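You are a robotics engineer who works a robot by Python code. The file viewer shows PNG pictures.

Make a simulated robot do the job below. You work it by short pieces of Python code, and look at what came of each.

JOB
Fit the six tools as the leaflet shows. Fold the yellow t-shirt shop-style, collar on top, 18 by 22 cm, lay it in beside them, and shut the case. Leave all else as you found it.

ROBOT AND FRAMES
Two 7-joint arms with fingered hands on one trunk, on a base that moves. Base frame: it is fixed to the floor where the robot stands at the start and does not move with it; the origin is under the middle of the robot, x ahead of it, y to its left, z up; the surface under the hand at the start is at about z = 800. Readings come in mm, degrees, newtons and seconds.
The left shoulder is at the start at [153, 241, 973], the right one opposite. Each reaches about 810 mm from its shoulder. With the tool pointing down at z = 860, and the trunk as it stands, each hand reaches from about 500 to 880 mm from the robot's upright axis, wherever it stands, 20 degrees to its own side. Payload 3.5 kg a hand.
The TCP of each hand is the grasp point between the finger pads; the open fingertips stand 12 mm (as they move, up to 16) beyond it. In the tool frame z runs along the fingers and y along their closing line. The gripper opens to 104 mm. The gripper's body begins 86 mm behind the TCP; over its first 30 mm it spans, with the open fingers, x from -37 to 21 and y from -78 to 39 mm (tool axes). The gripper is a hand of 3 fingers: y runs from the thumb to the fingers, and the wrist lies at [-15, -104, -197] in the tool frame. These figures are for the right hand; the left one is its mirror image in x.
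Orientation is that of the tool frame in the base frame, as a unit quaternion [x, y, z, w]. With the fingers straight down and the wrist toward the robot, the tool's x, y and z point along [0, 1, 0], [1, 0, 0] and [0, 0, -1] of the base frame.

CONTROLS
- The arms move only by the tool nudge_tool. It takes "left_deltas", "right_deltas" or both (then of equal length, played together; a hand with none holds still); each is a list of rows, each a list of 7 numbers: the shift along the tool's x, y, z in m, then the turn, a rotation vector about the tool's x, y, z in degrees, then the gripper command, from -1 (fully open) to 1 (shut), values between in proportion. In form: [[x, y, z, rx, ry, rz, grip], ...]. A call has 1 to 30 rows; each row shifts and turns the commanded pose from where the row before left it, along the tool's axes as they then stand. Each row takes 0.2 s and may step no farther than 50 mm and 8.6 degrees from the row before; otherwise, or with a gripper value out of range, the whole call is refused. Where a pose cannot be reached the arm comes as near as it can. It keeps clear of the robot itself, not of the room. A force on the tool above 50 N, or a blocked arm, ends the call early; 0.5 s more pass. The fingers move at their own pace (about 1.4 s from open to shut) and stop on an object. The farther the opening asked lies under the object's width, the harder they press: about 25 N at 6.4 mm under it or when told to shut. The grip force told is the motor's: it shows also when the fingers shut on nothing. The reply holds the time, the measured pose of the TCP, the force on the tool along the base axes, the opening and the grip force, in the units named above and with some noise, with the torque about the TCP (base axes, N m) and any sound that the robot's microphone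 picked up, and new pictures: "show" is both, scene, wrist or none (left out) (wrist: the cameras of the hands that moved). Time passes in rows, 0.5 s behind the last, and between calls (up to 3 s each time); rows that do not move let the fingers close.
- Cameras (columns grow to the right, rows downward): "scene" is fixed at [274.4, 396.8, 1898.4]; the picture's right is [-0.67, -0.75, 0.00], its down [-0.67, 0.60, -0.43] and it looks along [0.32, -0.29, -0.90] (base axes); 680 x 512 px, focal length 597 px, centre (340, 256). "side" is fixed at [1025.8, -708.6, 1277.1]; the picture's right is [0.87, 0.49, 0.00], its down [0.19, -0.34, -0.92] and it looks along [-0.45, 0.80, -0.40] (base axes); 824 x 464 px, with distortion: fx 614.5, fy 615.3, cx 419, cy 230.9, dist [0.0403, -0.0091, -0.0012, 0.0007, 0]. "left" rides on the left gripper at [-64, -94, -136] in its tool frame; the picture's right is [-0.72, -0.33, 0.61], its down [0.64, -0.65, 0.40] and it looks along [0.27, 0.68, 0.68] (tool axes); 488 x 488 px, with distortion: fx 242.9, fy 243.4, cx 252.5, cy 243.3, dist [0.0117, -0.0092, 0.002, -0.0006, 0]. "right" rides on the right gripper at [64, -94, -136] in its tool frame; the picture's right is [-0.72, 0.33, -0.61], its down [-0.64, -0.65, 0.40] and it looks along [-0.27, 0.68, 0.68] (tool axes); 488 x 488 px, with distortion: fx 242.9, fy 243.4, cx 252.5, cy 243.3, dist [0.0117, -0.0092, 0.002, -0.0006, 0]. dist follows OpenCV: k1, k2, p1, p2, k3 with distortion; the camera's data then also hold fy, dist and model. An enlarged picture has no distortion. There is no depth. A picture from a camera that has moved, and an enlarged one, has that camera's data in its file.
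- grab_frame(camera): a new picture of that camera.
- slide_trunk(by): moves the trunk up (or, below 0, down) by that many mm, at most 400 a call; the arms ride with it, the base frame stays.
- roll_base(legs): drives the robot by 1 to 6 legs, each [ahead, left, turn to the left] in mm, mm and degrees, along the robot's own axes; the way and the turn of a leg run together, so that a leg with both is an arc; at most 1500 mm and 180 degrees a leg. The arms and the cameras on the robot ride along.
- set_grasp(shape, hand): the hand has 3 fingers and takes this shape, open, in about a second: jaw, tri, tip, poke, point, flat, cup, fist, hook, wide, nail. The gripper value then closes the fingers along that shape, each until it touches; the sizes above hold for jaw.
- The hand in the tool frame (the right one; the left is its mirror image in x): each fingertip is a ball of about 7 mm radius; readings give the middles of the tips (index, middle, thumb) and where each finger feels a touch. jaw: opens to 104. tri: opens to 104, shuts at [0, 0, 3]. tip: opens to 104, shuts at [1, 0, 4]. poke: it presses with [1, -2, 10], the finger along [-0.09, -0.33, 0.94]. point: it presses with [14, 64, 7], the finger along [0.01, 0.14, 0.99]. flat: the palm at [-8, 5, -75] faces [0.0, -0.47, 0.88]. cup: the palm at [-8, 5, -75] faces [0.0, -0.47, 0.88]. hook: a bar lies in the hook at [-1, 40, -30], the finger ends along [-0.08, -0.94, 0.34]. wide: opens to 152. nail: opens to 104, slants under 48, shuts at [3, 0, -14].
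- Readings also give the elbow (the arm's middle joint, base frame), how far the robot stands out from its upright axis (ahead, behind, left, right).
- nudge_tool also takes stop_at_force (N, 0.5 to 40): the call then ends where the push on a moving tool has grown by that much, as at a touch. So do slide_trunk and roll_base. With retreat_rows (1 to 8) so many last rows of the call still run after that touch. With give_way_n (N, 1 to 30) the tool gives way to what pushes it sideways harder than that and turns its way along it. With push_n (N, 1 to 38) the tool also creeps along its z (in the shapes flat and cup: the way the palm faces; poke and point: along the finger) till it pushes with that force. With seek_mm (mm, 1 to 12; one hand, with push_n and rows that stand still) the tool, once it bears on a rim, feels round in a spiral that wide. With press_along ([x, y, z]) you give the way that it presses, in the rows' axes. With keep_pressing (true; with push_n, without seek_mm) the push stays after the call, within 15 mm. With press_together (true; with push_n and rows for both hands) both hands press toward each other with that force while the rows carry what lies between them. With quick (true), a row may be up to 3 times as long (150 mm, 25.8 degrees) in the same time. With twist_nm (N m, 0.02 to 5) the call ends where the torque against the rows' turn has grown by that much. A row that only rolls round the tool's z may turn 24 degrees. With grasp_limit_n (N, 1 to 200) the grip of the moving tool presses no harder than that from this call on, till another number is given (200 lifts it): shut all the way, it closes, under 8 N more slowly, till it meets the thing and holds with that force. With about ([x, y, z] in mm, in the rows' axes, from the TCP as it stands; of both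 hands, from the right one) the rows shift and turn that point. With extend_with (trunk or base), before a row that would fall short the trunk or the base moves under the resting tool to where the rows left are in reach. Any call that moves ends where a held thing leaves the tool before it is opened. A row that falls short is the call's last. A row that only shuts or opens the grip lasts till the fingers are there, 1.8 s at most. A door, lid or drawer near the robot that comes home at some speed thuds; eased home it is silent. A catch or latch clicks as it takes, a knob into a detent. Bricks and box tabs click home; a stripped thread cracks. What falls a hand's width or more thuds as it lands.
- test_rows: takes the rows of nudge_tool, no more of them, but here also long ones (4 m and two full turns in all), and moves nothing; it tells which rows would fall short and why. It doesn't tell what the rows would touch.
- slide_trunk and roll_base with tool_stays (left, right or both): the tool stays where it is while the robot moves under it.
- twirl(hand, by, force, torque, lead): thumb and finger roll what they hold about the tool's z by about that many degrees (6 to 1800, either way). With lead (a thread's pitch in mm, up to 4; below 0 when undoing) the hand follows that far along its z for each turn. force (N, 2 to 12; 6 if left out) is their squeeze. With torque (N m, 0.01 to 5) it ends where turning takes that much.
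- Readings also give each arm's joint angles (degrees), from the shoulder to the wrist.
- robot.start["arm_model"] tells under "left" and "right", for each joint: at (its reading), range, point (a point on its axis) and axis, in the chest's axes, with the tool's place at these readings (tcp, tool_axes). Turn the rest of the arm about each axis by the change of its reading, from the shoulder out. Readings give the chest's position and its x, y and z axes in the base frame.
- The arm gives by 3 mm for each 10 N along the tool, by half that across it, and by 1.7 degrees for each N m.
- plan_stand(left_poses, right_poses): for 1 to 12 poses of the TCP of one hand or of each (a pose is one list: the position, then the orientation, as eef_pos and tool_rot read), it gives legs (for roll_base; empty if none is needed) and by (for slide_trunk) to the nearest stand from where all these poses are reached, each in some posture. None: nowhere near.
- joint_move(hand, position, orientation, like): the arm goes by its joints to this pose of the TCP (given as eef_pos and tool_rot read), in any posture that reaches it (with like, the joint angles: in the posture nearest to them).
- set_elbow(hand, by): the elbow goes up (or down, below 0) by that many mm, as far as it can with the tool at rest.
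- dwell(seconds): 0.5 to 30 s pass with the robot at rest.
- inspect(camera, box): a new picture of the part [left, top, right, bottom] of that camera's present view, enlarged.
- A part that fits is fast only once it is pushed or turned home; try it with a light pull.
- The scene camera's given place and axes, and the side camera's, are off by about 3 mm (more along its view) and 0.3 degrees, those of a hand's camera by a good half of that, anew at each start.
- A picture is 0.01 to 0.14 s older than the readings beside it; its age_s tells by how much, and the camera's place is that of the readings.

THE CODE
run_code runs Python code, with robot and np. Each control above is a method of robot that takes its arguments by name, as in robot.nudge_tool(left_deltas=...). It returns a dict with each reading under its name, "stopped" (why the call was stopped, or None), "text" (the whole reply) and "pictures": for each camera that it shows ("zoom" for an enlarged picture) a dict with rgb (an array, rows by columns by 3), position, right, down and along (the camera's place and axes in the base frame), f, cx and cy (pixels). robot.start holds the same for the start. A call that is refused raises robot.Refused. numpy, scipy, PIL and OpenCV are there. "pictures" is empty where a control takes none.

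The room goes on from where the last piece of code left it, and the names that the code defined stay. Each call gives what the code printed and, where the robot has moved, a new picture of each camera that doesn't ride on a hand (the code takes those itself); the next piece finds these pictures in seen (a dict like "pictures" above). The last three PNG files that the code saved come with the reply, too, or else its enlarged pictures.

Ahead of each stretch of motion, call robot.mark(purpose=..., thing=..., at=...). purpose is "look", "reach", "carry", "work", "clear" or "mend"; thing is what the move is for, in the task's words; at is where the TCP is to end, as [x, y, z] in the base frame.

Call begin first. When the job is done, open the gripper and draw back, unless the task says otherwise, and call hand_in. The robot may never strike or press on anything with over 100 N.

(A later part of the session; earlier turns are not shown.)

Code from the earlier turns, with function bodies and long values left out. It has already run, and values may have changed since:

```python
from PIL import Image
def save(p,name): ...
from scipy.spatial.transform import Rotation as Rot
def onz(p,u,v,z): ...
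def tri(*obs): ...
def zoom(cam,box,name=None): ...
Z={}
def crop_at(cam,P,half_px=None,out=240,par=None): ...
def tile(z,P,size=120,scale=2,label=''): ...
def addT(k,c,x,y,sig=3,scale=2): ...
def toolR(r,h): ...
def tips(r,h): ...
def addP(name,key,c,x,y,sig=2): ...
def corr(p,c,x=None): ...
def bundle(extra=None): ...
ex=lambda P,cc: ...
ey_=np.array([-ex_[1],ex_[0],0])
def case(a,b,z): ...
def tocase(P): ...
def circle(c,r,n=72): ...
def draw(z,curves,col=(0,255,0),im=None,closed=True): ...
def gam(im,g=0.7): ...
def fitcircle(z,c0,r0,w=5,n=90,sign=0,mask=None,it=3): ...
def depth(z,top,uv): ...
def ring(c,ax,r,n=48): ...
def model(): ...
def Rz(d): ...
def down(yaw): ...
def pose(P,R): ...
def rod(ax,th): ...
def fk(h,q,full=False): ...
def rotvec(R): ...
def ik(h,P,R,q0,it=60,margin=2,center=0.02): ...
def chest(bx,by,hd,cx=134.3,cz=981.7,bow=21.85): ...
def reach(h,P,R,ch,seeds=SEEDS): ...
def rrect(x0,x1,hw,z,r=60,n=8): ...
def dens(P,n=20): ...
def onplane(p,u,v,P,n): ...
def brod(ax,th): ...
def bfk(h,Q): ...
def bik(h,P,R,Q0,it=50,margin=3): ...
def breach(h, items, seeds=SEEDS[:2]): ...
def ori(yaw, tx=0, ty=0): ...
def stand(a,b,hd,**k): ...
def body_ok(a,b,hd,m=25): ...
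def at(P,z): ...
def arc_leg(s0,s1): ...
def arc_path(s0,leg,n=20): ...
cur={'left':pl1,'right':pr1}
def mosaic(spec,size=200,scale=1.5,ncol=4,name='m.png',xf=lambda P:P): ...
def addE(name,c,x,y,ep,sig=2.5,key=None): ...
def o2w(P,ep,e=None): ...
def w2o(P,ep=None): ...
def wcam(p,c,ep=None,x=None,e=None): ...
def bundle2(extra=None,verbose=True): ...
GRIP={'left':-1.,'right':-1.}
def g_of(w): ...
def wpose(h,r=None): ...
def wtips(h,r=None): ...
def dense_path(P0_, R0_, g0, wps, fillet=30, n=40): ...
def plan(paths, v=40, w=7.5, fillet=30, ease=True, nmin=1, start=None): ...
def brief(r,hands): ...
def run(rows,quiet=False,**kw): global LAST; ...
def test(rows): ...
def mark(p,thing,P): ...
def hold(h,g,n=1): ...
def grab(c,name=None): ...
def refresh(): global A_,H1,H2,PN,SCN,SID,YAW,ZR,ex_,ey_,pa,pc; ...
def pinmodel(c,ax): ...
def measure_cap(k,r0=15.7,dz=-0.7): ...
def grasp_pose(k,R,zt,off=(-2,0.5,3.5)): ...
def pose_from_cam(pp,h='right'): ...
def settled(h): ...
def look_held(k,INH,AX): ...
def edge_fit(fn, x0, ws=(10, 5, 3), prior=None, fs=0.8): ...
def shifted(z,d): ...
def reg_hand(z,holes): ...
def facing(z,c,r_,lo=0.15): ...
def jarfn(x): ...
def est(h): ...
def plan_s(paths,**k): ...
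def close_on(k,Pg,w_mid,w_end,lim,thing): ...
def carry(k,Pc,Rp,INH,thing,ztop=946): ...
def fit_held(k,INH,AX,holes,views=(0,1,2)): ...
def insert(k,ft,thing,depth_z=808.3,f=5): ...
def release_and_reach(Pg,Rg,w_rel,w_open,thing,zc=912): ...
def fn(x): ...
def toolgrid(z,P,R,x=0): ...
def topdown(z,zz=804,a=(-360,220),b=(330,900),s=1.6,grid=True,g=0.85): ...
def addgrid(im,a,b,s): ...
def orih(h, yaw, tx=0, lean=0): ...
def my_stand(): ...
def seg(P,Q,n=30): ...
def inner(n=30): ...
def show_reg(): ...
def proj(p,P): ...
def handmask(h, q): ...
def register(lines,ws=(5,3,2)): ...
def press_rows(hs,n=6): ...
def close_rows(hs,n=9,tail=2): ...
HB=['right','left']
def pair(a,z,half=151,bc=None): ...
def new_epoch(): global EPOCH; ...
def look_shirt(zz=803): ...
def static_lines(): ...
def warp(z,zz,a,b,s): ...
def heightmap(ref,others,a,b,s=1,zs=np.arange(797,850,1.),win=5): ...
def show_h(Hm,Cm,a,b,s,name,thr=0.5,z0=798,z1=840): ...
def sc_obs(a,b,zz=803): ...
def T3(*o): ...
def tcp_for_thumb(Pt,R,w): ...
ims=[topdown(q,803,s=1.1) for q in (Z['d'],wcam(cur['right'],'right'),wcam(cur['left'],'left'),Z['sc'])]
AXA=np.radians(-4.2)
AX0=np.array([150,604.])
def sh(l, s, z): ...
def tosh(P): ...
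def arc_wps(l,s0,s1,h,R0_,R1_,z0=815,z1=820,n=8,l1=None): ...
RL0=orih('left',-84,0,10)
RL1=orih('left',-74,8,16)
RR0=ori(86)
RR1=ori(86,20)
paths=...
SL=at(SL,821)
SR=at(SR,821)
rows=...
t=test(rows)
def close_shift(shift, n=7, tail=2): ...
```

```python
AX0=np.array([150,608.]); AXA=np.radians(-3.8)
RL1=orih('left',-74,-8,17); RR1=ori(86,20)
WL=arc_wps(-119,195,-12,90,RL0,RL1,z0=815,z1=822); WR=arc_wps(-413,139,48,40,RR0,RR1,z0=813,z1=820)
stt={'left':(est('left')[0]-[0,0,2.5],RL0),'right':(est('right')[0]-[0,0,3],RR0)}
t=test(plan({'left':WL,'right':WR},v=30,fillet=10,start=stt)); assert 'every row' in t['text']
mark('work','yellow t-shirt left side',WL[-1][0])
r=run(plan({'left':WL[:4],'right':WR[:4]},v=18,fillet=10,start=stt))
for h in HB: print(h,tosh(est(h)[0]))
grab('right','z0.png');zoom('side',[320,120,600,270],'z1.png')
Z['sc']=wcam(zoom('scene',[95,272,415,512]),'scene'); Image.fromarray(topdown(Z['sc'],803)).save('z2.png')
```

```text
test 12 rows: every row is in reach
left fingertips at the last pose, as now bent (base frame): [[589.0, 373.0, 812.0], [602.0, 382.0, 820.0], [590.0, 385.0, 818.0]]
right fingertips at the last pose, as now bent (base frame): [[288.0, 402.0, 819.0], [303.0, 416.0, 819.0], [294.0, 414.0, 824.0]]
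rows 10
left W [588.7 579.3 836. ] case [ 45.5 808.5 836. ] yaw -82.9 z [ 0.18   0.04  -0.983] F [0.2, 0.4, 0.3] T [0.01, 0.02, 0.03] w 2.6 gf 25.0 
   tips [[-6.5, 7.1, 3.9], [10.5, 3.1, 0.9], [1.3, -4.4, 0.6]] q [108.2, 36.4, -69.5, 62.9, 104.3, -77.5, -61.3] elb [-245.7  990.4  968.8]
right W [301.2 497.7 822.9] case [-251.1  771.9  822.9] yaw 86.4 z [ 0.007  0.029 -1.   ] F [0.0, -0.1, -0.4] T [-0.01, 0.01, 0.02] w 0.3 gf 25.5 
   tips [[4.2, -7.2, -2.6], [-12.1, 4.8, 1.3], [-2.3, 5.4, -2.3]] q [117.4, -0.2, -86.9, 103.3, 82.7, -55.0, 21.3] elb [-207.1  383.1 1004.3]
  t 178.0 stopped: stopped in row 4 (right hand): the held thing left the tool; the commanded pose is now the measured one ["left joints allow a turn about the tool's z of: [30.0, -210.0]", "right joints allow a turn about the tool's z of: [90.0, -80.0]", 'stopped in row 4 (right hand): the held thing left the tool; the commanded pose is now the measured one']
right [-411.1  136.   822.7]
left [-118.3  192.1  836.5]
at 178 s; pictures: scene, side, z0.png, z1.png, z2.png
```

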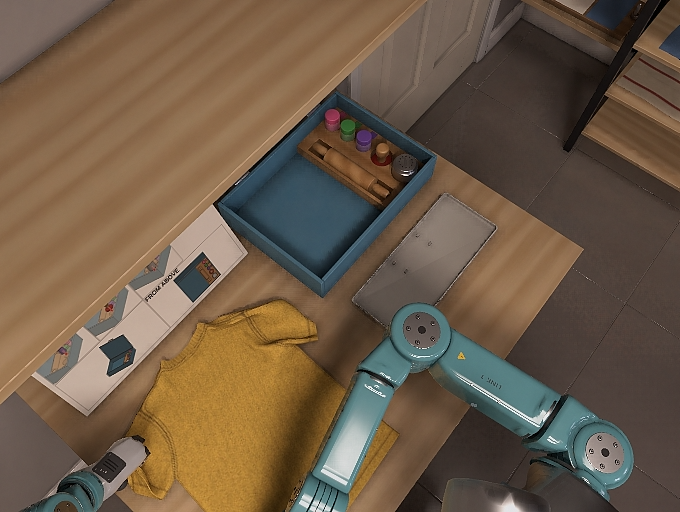

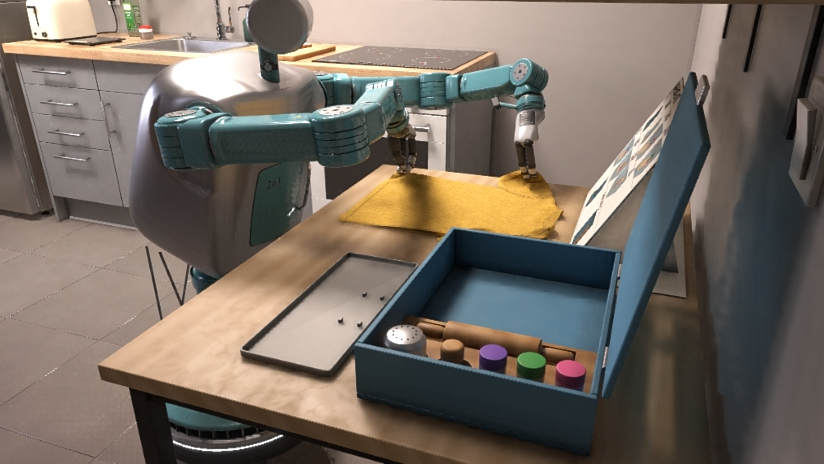

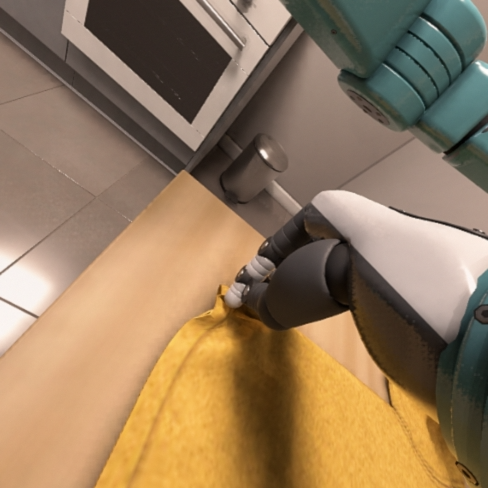

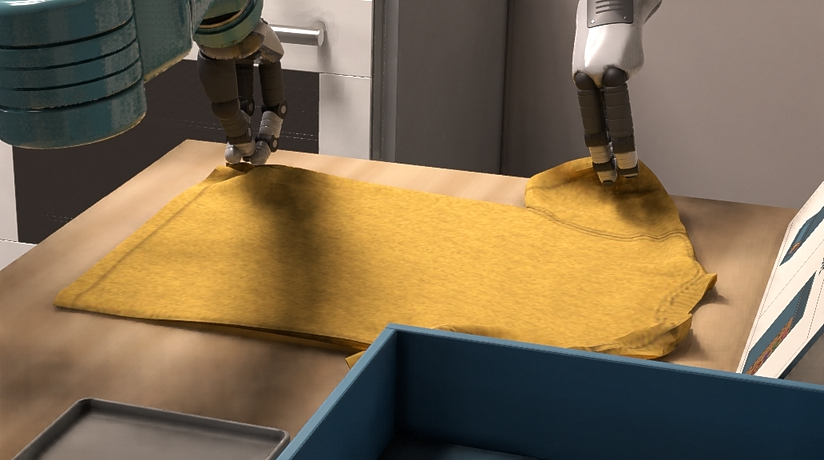

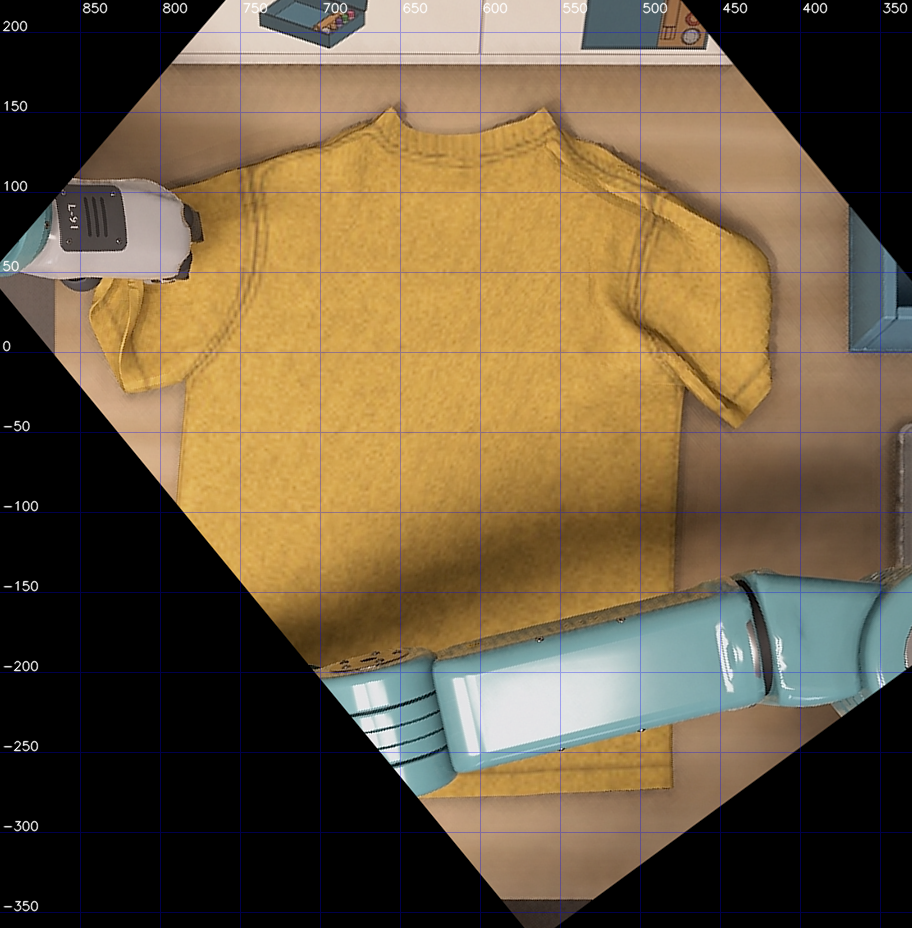

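```python
for yaw in [0,10,20,30]:
    rows=plan_s({'right':[(sh(-400,146,850),ori(yaw),g_of(42)),(sh(-400,146,814),None,None),(sh(-400,95,860),ori(yaw,0,-15),None),(sh(-400,45,820),ori(0,0,-35),None)]},v=45,w=8.2); print(yaw,end=' '); t=test(rows)
print(ori(0,0,-35)[:,2]@ey_)
Image.fromarray(topdown(wcam(cur['right'],'right'),804,a=(-345,-100),b=(620,880),s=3)).save('z0.png')
```

```text
0 test 17 rows: every row is in reach
right fingertips at the last pose, as now bent (base frame): [[297.0, 409.0, 823.0], [310.0, 400.0, 811.0], [310.0, 405.0, 820.0]]
10 test 16 rows: every row is in reach
right fingertips at the last pose, as now bent (base frame): [[297.0, 409.0, 823.0], [310.0, 400.0, 811.0], [310.0, 405.0, 820.0]]
20 test 16 rows: every row is in reach
right fingertips at the last pose, as now bent (base frame): [[297.0, 409.0, 823.0], [310.0, 400.0, 810.0], [310.0, 405.0, 820.0]]
30 test 15 rows: every row is in reach
right fingertips at the last pose, as now bent (base frame): [[297.0, 409.0, 823.0], [310.0, 401.0, 811.0], [311.0, 405.0, 820.0]]
0.5735764363510463
at 178 s; pictures: scene, side, z0.png
```

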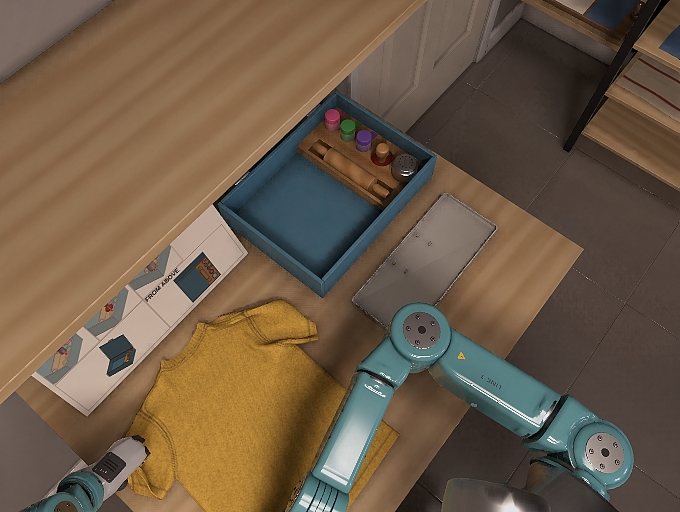

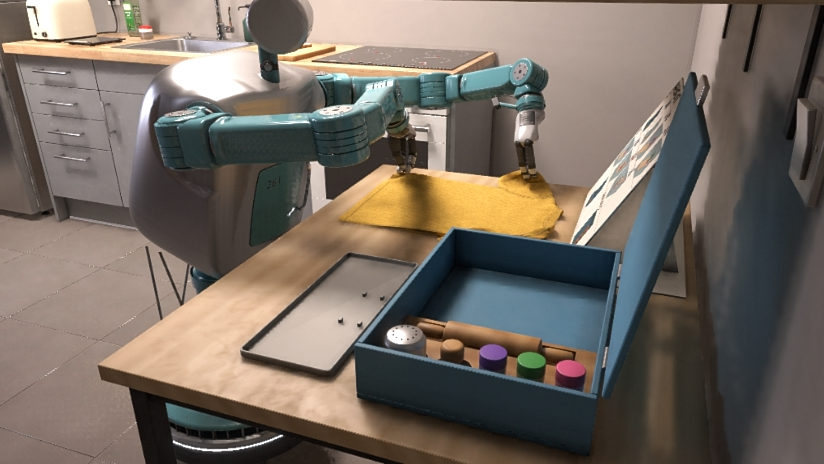

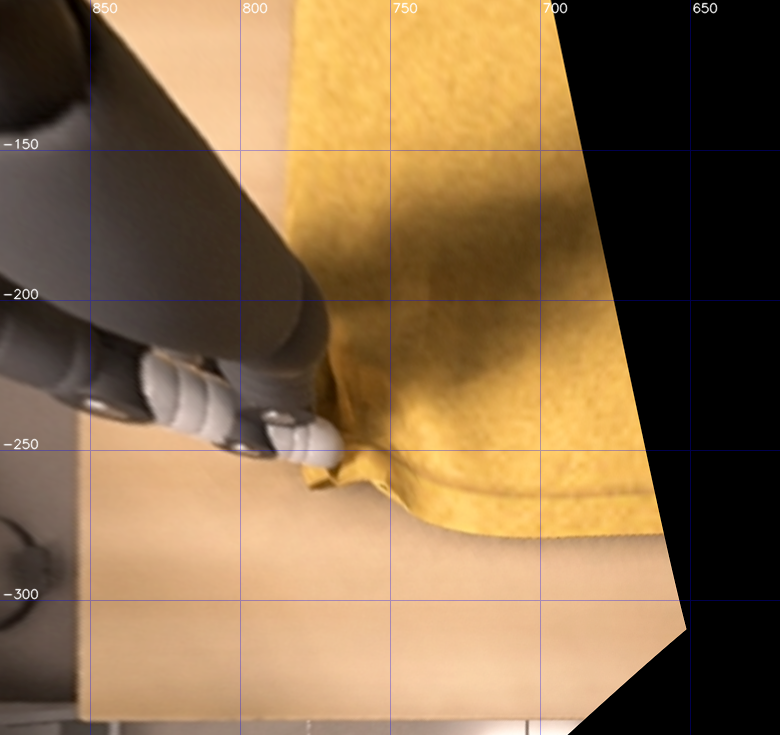

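```python
RR0=ori(5)
Hr=case(-232,772,845)
mark('mend','yellow t-shirt hem corner',Hr)
P,R=est('right')
r=run(plan_s({'right':[(P+[0,0,22],ori(70),g_of(20)),(Hr,RR0,g_of(44))]},v=30,fillet=10))
q=wcam(grab('right','z1.png'),'right'); Image.fromarray(topdown(q,802,a=(-345,-100),b=(620,880),s=3)).save('z0.png')
q=wcam(zoom('side',[350,140,487,217],'z2.png'),'side')
```

```text
rows 13
right W [320.2 500.4 843.9] case [-231.9  771.8  843.9] yaw 4.9 z [-0.001 -0.001 -1.   ] F [0.3, 1.1, -0.8] T [0.03, -0.02, -0.01] w 42.5 gf 0.0 
   tips [[5.2, 29.4, 3.5], [-11.2, 28.8, 3.9], [-0.5, -29.1, 3.4]] q [132.1, -20.1, -89.5, 94.5, 73.8, -94.6, 109.5] elb [-251.1  485.5 1071.6]
  t 181.3 stopped: None ["right joints allow a turn about the tool's z of: [10.0, -150.0]"]
at 181 s; pictures: scene, side, z1.png, z0.png, z2.png
```

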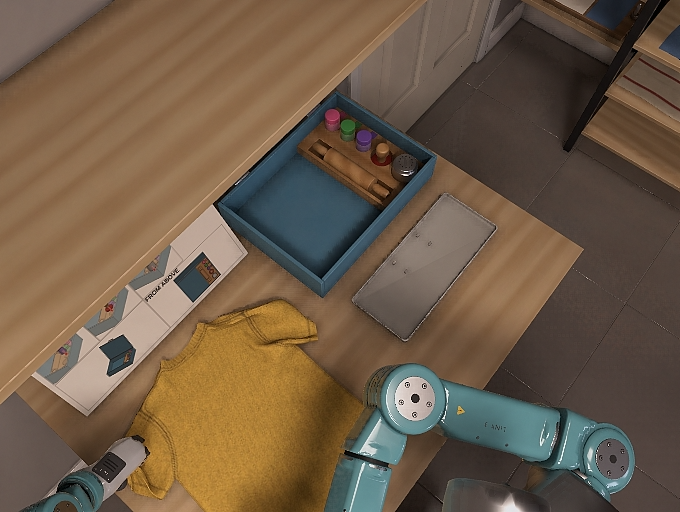

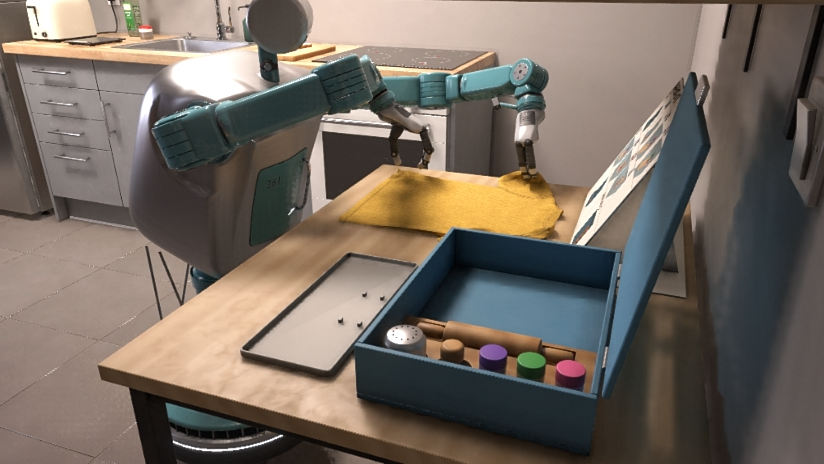

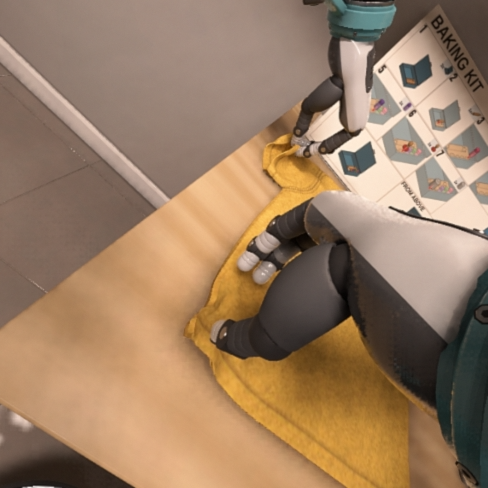

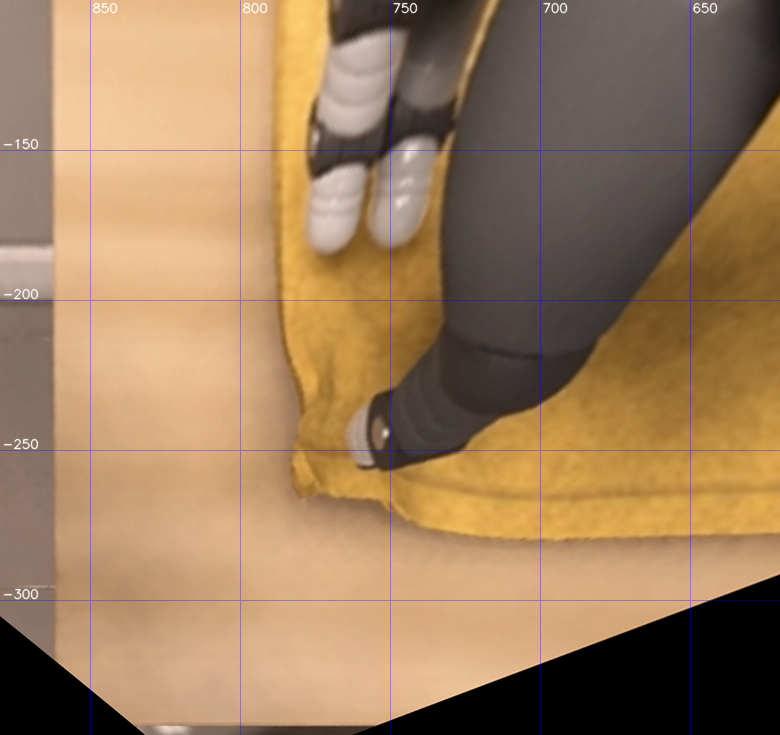

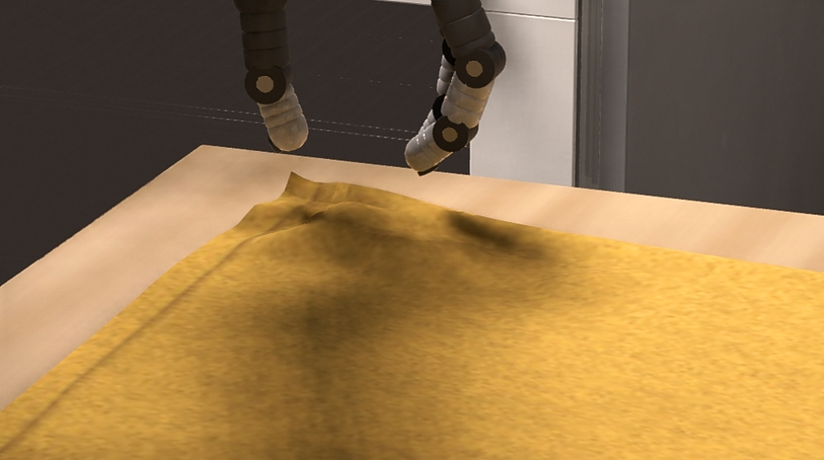

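```python
Pg=case(-226,769,819)
r=run(plan_s({'right':[(Pg,RR0,None)]},v=15),quiet=True)
r=run(press_rows(['right'],5),push_n=7,quiet=True)
r=run(close_shift({'right':8},n=9),push_n=7)
print(tosh(est('right')[0]))
zoom('right',[140,190,340,390],'z0.png'); zoom('side',[350,140,487,217],'z2.png');
```

```text
rows 11
right W [331.4 501.2 812.1] case [-220.7  770.8  812.1] yaw 4.8 z [ 0.     0.003 -1.   ] F [0.1, 1.4, 6.7] T [0.04, 0.03, 0.0] w 7.4 gf 25.2 
   tips [[3.6, 8.8, 3.0], [-11.0, 9.2, 3.1], [0.0, -4.8, 1.2]] q [128.4, -19.4, -93.7, 94.8, 70.0, -91.8, 110.1] elb [-242.8  480.  1051.5]
  t 188.5 stopped: None ['left_mean force: [0.23, -0.24, 0.26]', 'right_mean force: [-1.37, -0.46, 7.65]', "right joints allow a turn about the tool's z of: [10.0, -150.0]"]
[-379.6  137.6  811.6]
at 189 s; pictures: scene, side, z0.png, z2.png
```

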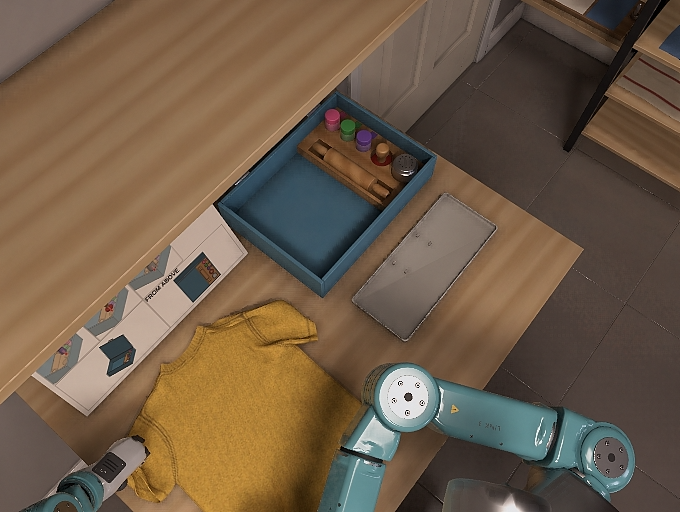

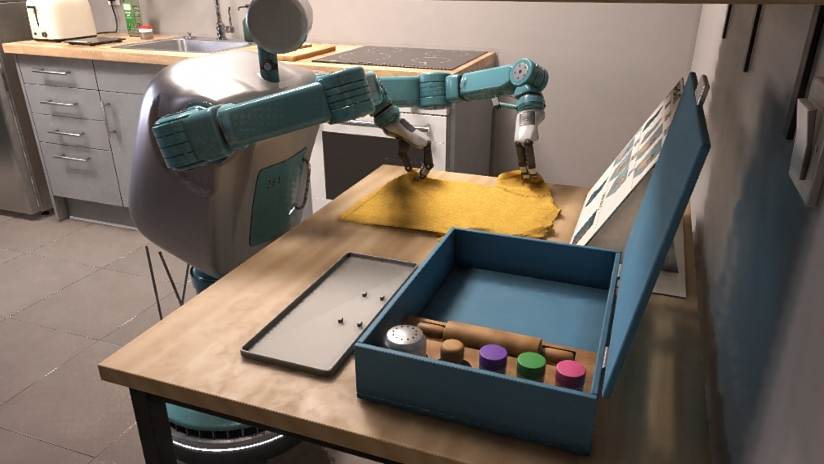

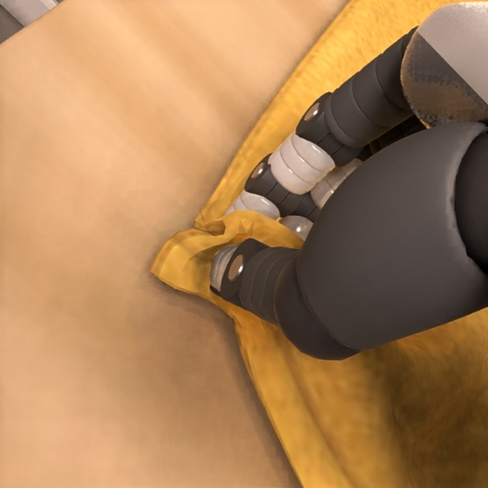

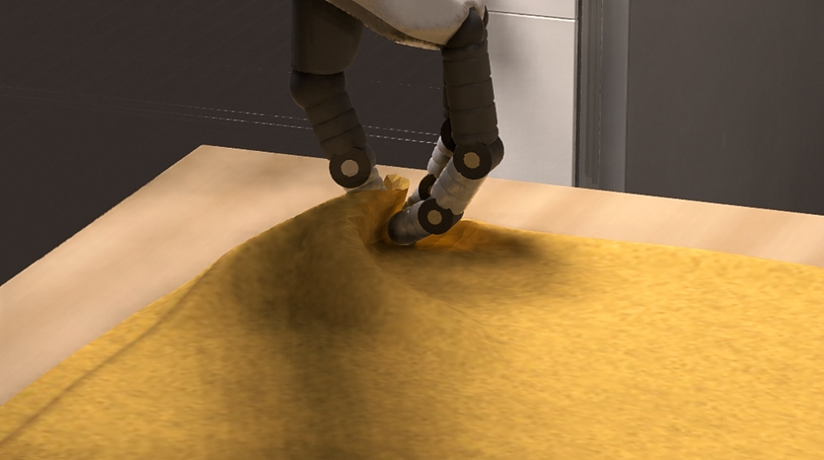

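```python
RR1=ori(0,0,-35)
WL=arc_wps(-119,195,-12,90,RL0,RL1,z0=815,z1=822); WR=arc_wps(-380,138,45,44,RR0,RR1,z0=813,z1=822,l1=-388)
stt={'left':est('left'),'right':(est('right')[0]-[0,0,2.5],RR0)}
t=test(plan({'left':WL,'right':WR},v=30,fillet=10,start=stt)); assert 'every row' in t['text']
mark('work','yellow t-shirt left side',WL[-1][0])
r=run(plan({'left':WL[:5],'right':WR[:5]},v=18,fillet=10,start=stt))
for h in HB: print(h,tosh(est(h)[0]))
grab('right','z0.png');zoom('side',[320,120,600,270],'z1.png')
Z['sc']=wcam(zoom('scene',[95,272,415,512]),'scene'); Image.fromarray(topdown(Z['sc'],803)).save('z2.png')
```

```text
test 11 rows: every row is in reach
left fingertips at the last pose, as now bent (base frame): [[589.0, 370.0, 815.0], [602.0, 379.0, 823.0], [590.0, 383.0, 821.0]]
right fingertips at the last pose, as now bent (base frame): [[326.0, 415.0, 822.0], [329.0, 403.0, 814.0], [313.0, 408.0, 822.0]]
rows 12
left W [600.8 440.  901.4] case [ 36.1 669.  901.4] yaw -78.0 z [ 0.224  0.135 -0.965] F [0.6, 0.5, -0.2] T [0.0, 0.04, 0.01] w 2.5 gf 24.8 
   tips [[-6.5, 7.1, 3.9], [10.5, 3.1, 0.9], [1.3, -4.4, 0.6]] q [117.6, 21.1, -73.8, 66.9, 94.5, -75.2, -36.7] elb [-219.2  917.4 1013.7]
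right W [334.7 436.6 860.6] case [-227.4  706.5  860.6] yaw 2.1 z [-0.011  0.375 -0.927] F [-0.3, 0.4, -1.0] T [-0.01, 0.02, 0.02] w 7.0 gf 25.0 
   tips [[5.3, 9.3, 3.2], [-11.0, 9.2, 3.1], [0.0, -4.8, 1.2]] q [125.5, 4.1, -86.5, 124.4, 61.6, -88.1, 127.7] elb [-212.6  359.4 1052.5]
  t 191.3 stopped: None ["left joints allow a turn about the tool's z of: [30.0, -160.0]", "right joints allow a turn about the tool's z of: [60.0, -80.0]"]
right [-382.9   73.2  861. ]
left [-118.2   52.2  901.4]
at 192 s; pictures: scene, side, z0.png, z1.png, z2.png
```

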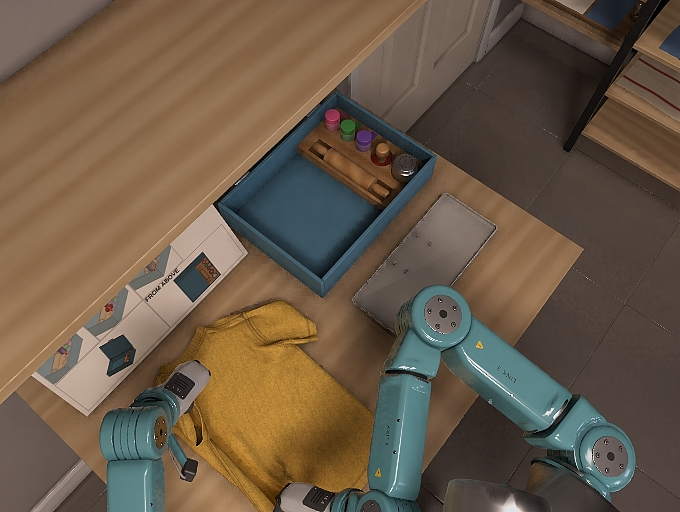

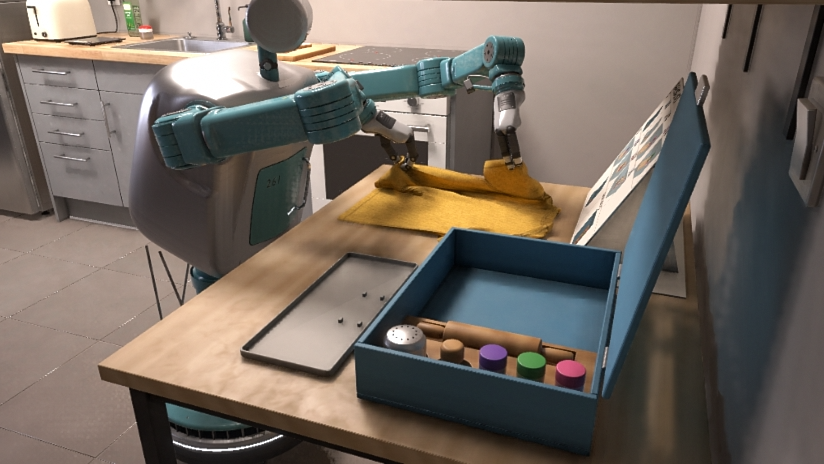

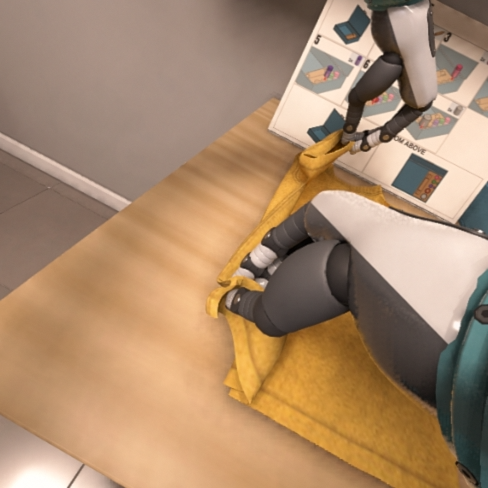

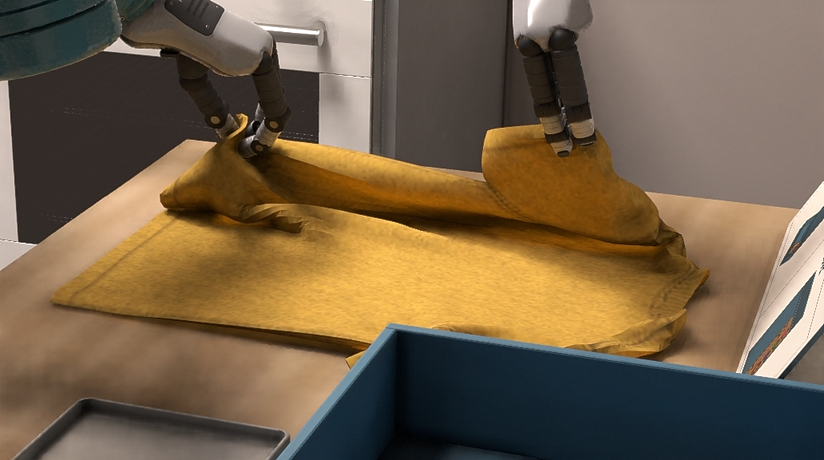

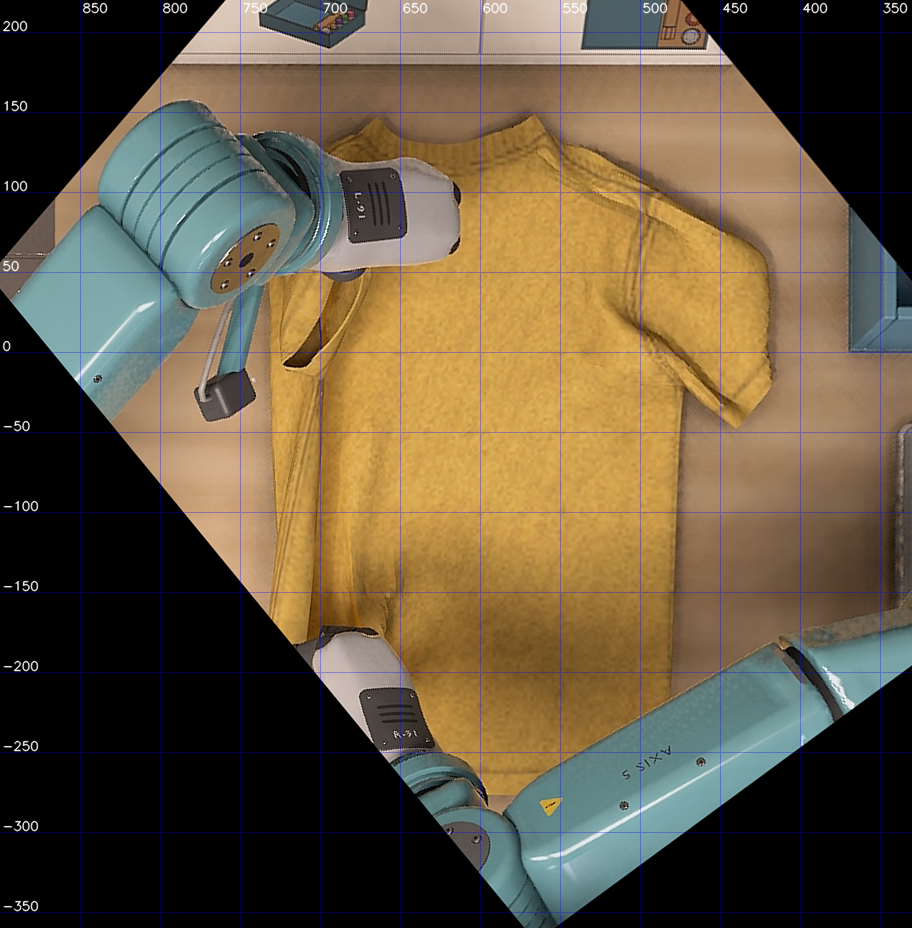

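```python
AX0=np.array([146,616.]); AXA=np.radians(-3.3)
WL=[(sh(-116,5,880),orih('left',-76,-6,16),None),(sh(-116,-20,842),RL1,None)]; WR=[(sh(-384,48,852),ori(1,0,-30),None),(sh(-386,36,836),RR1,None)]
rows=plan_s({'left':WL,'right':WR},v=16,fillet=20); t=test(rows); assert 'every row' in t['text']
r=run(rows)
for h in HB: print(h,tosh(est(h)[0]))
def look3():
    grab('right');grab('left');Z['d']=wcam(zoom('side',[320,120,600,270],'z1.png'),'side')
    Z['sc']=wcam(zoom('scene',[95,272,415,512]),'scene'); Image.fromarray(topdown(Z['sc'],806)).save('z2.png')
    Image.fromarray(np.hstack([cur['left']['rgb'],cur['right']['rgb']])).save('z0.png')
look3()
```

```text
test 7 rows: every row is in reach
left fingertips at the last pose, as now bent (base frame): [[587.0, 369.0, 835.0], [600.0, 378.0, 844.0], [587.0, 381.0, 842.0]]
right fingertips at the last pose, as now bent (base frame): [[322.0, 411.0, 835.0], [323.0, 398.0, 826.0], [308.0, 403.0, 834.0]]
rows 7
left W [603.8 371.2 841.5] case [ 28.5 600.5 841.5] yaw -74.1 z [ 0.239  0.203 -0.949] F [0.3, 0.3, 0.4] T [-0.01, 0.05, 0.0] w 2.5 gf 25.0 
   tips [[-6.5, 7.1, 3.9], [10.5, 3.1, 0.9], [1.3, -4.4, 0.6]] q [115.6, 13.7, -81.1, 70.1, 85.6, -67.8, -23.3] elb [-206.1  873.3  998. ]
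right W [329.9 402.2 834.9] case [-237.4  673.3  834.9] yaw 0.0 z [-0.001  0.57  -0.821] F [0.9, 0.9, 0.7] T [0.01, 0.0, 0.02] w 7.0 gf 24.8 
   tips [[5.3, 9.3, 3.2], [-11.0, 9.2, 3.1], [0.0, -4.8, 1.2]] q [118.4, 14.9, -91.0, 139.5, 45.5, -85.0, 140.4] elb [-209.1  302.8 1009.1]
  t 193.4 stopped: None ["left joints allow a turn about the tool's z of: [40.0, -140.0]", "right joints allow a turn about the tool's z of: [50.0, -360.0]"]
right [-386.2   35.2  834.7]
left [-116.4  -22.6  842.3]
at 193 s; pictures: scene, side, z1.png, z2.png, z0.png
```

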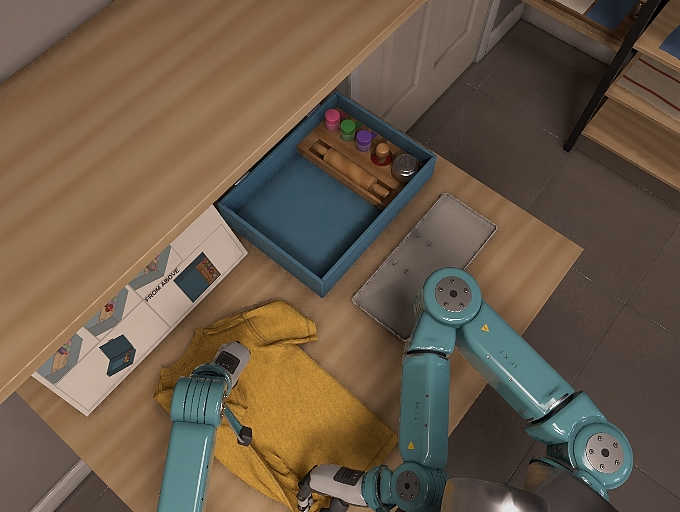

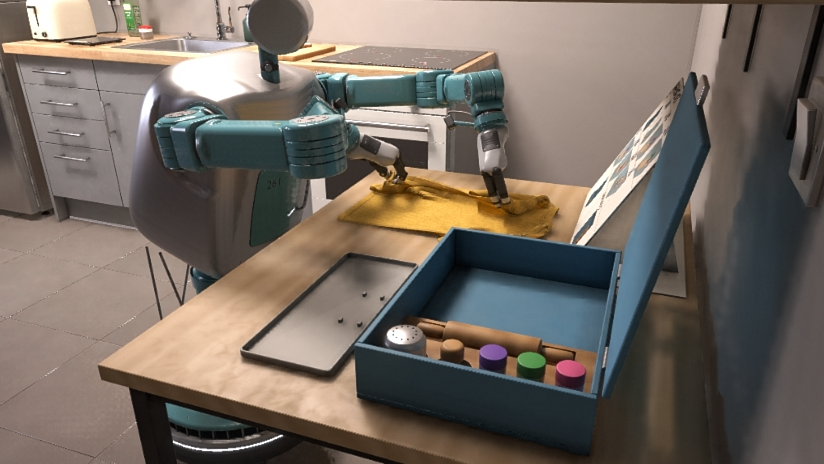

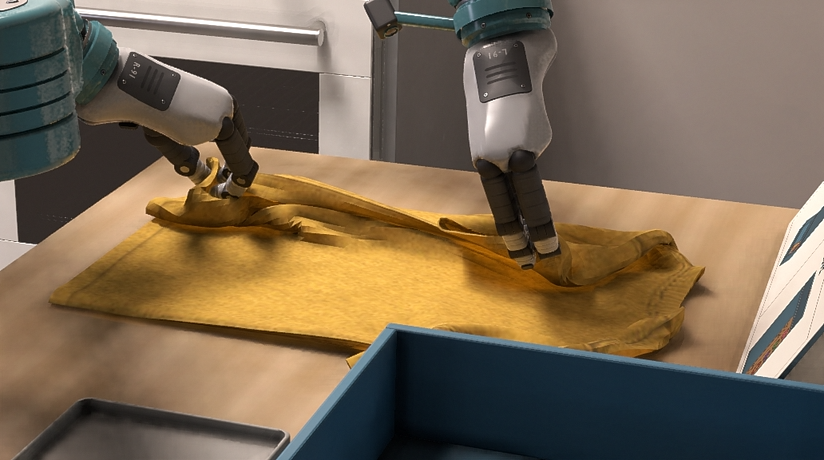

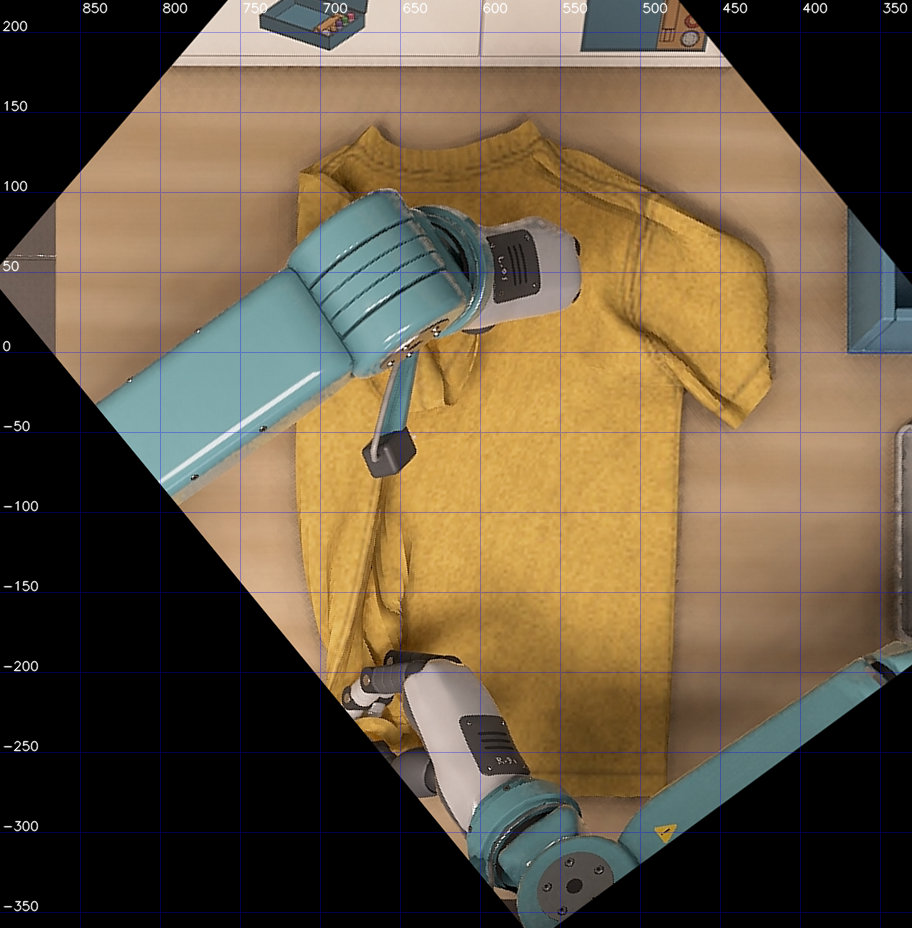

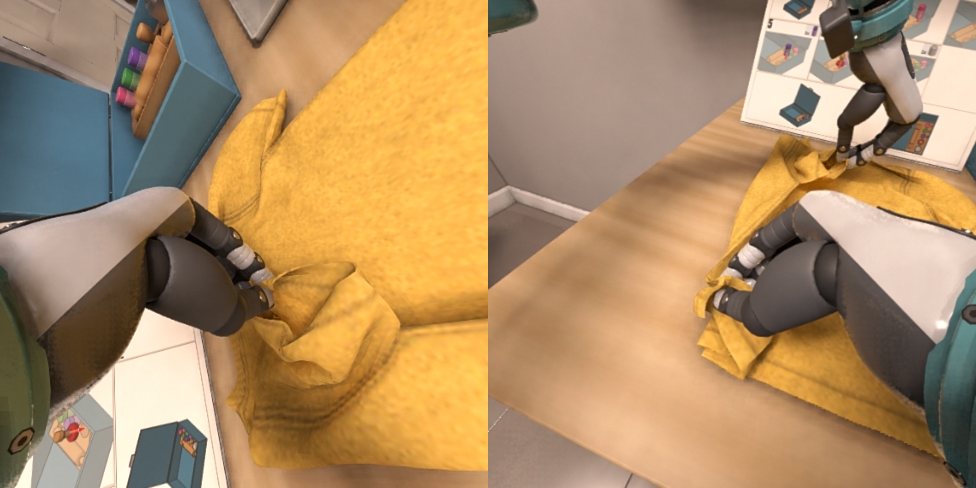

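```python
for h in HB:
    P,R=est(h)[:2]
    print(h, tocase(P).round(1))
print(GRIP)
look3()
```

```text
right [-237.5  673.4  834.7]
left [ 28.5 600.1 842.3]
{'left': 1.0, 'right': 1.0}
at 193 s; pictures: z1.png, z2.png, z0.png
```

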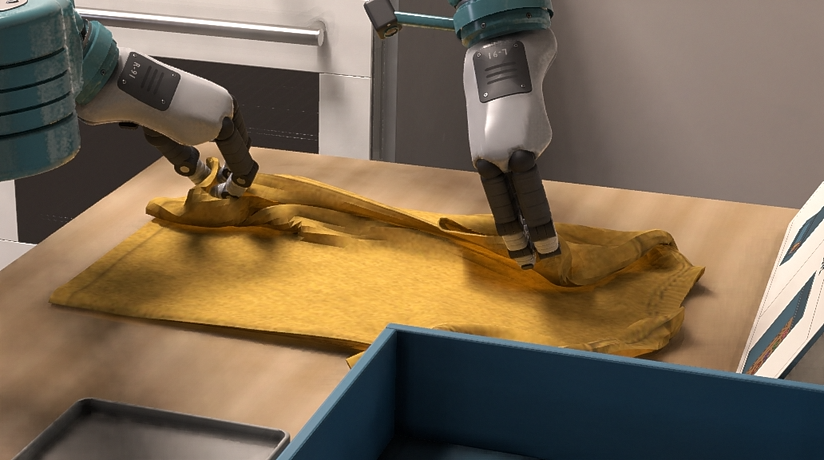

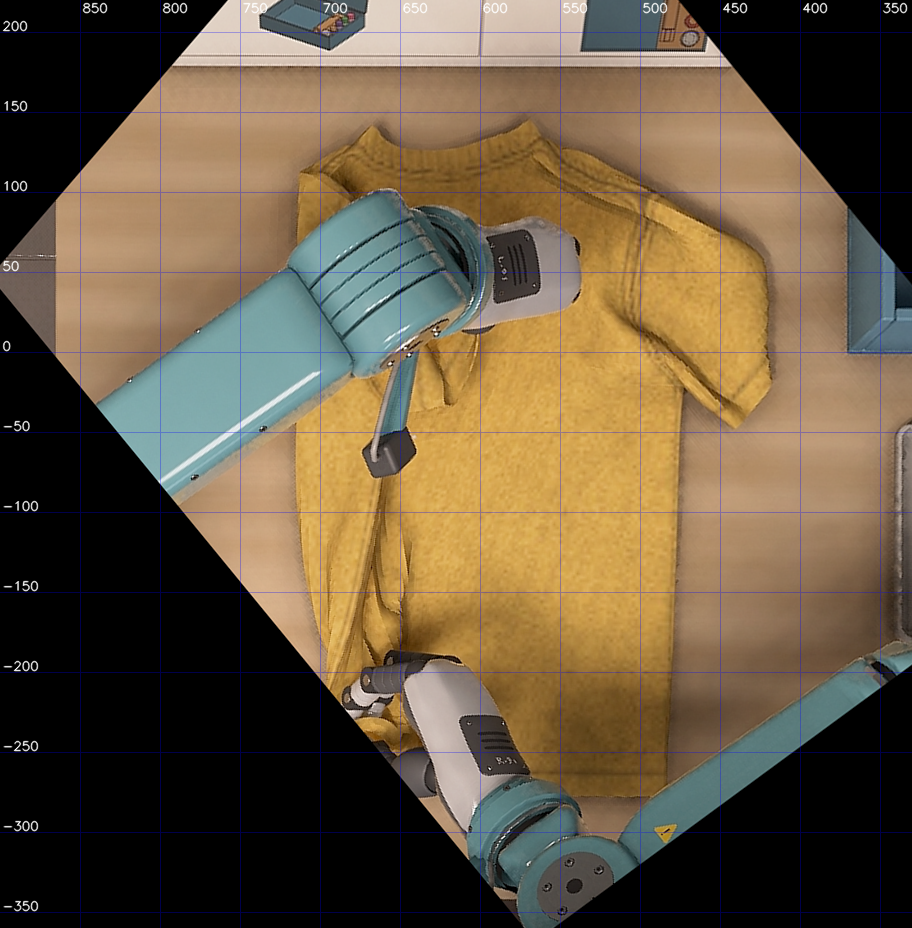

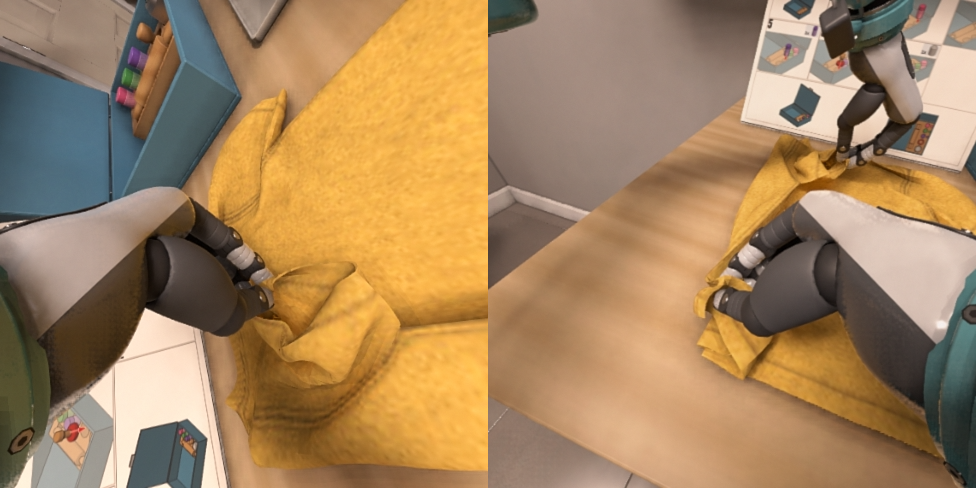

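```python
z=zoom('right',[150,220,350,420],'z0.png')
zr=wcam(z,'right')
z2=zoom('side',[350,150,470,220],'z1.png')
Image.fromarray(topdown(cur['right'],808,a=(-360,160),b=(450,870),s=2.0)).save('z2.png')
```

```text
at 193 s; pictures: z0.png, z1.png, z2.png
```

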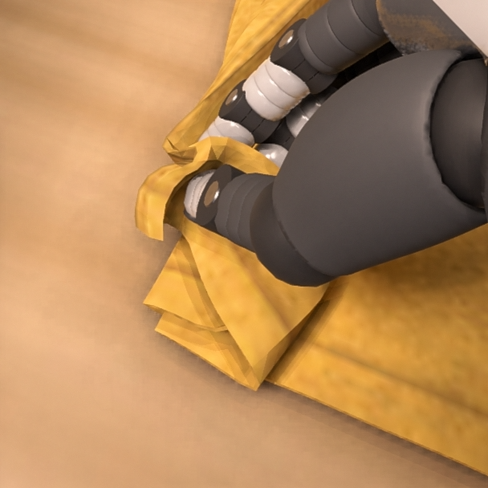

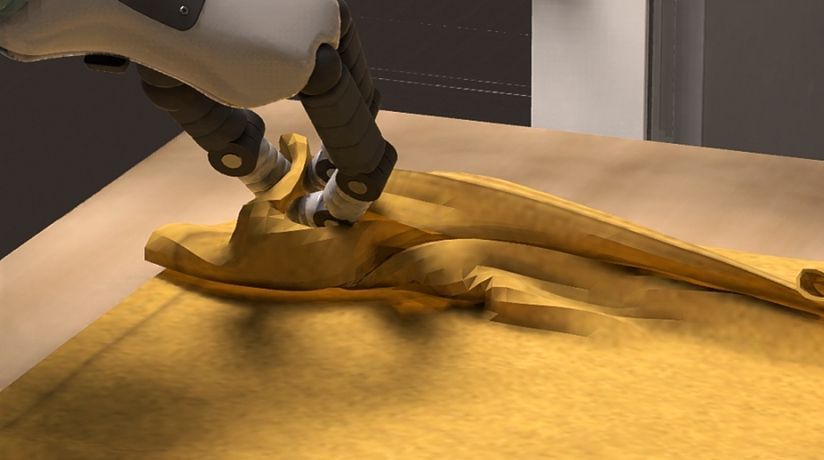

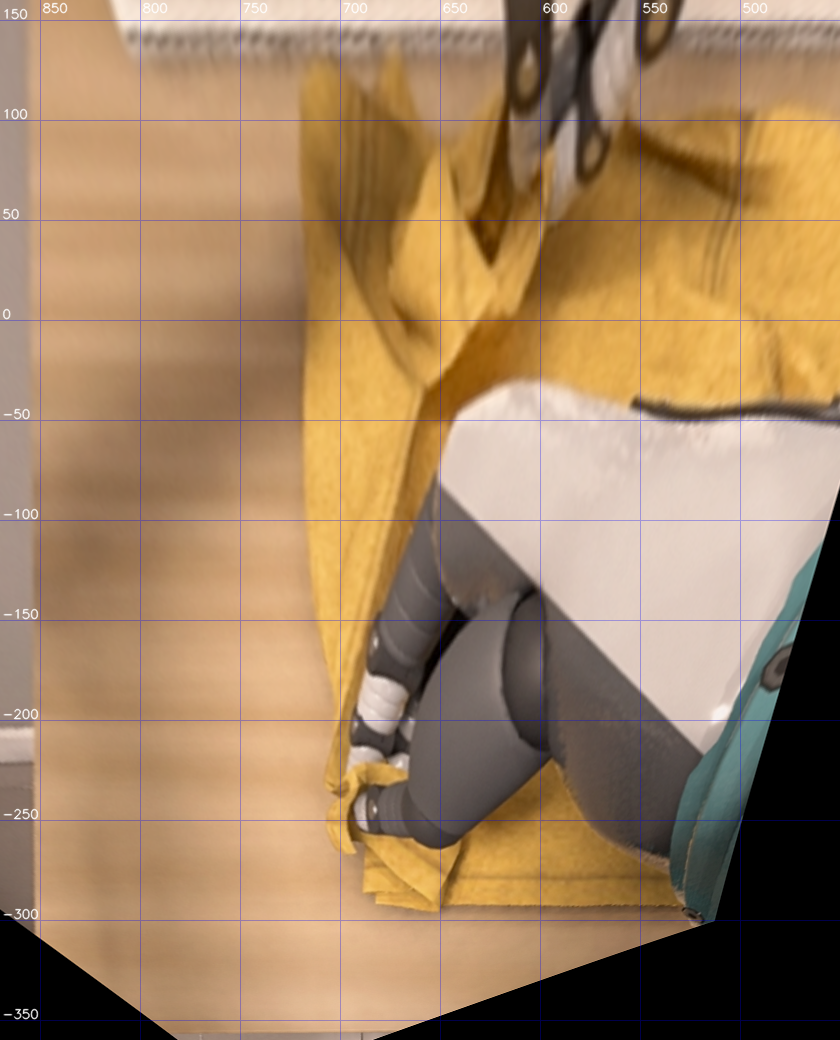

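```python
P,R=est('right')
wp=[(case(-232,715,852),R,None),(case(-224,762,843),R,None)]
rows=plan_s({'right':wp},v=14,fillet=25)
t=test(rows)
```

```text
test 8 rows: every row is in reach
right fingertips at the last pose, as now bent (base frame): [[321.0, 501.0, 844.0], [323.0, 487.0, 835.0], [307.0, 493.0, 843.0]]
at 193 s; pictures: scene, side
```

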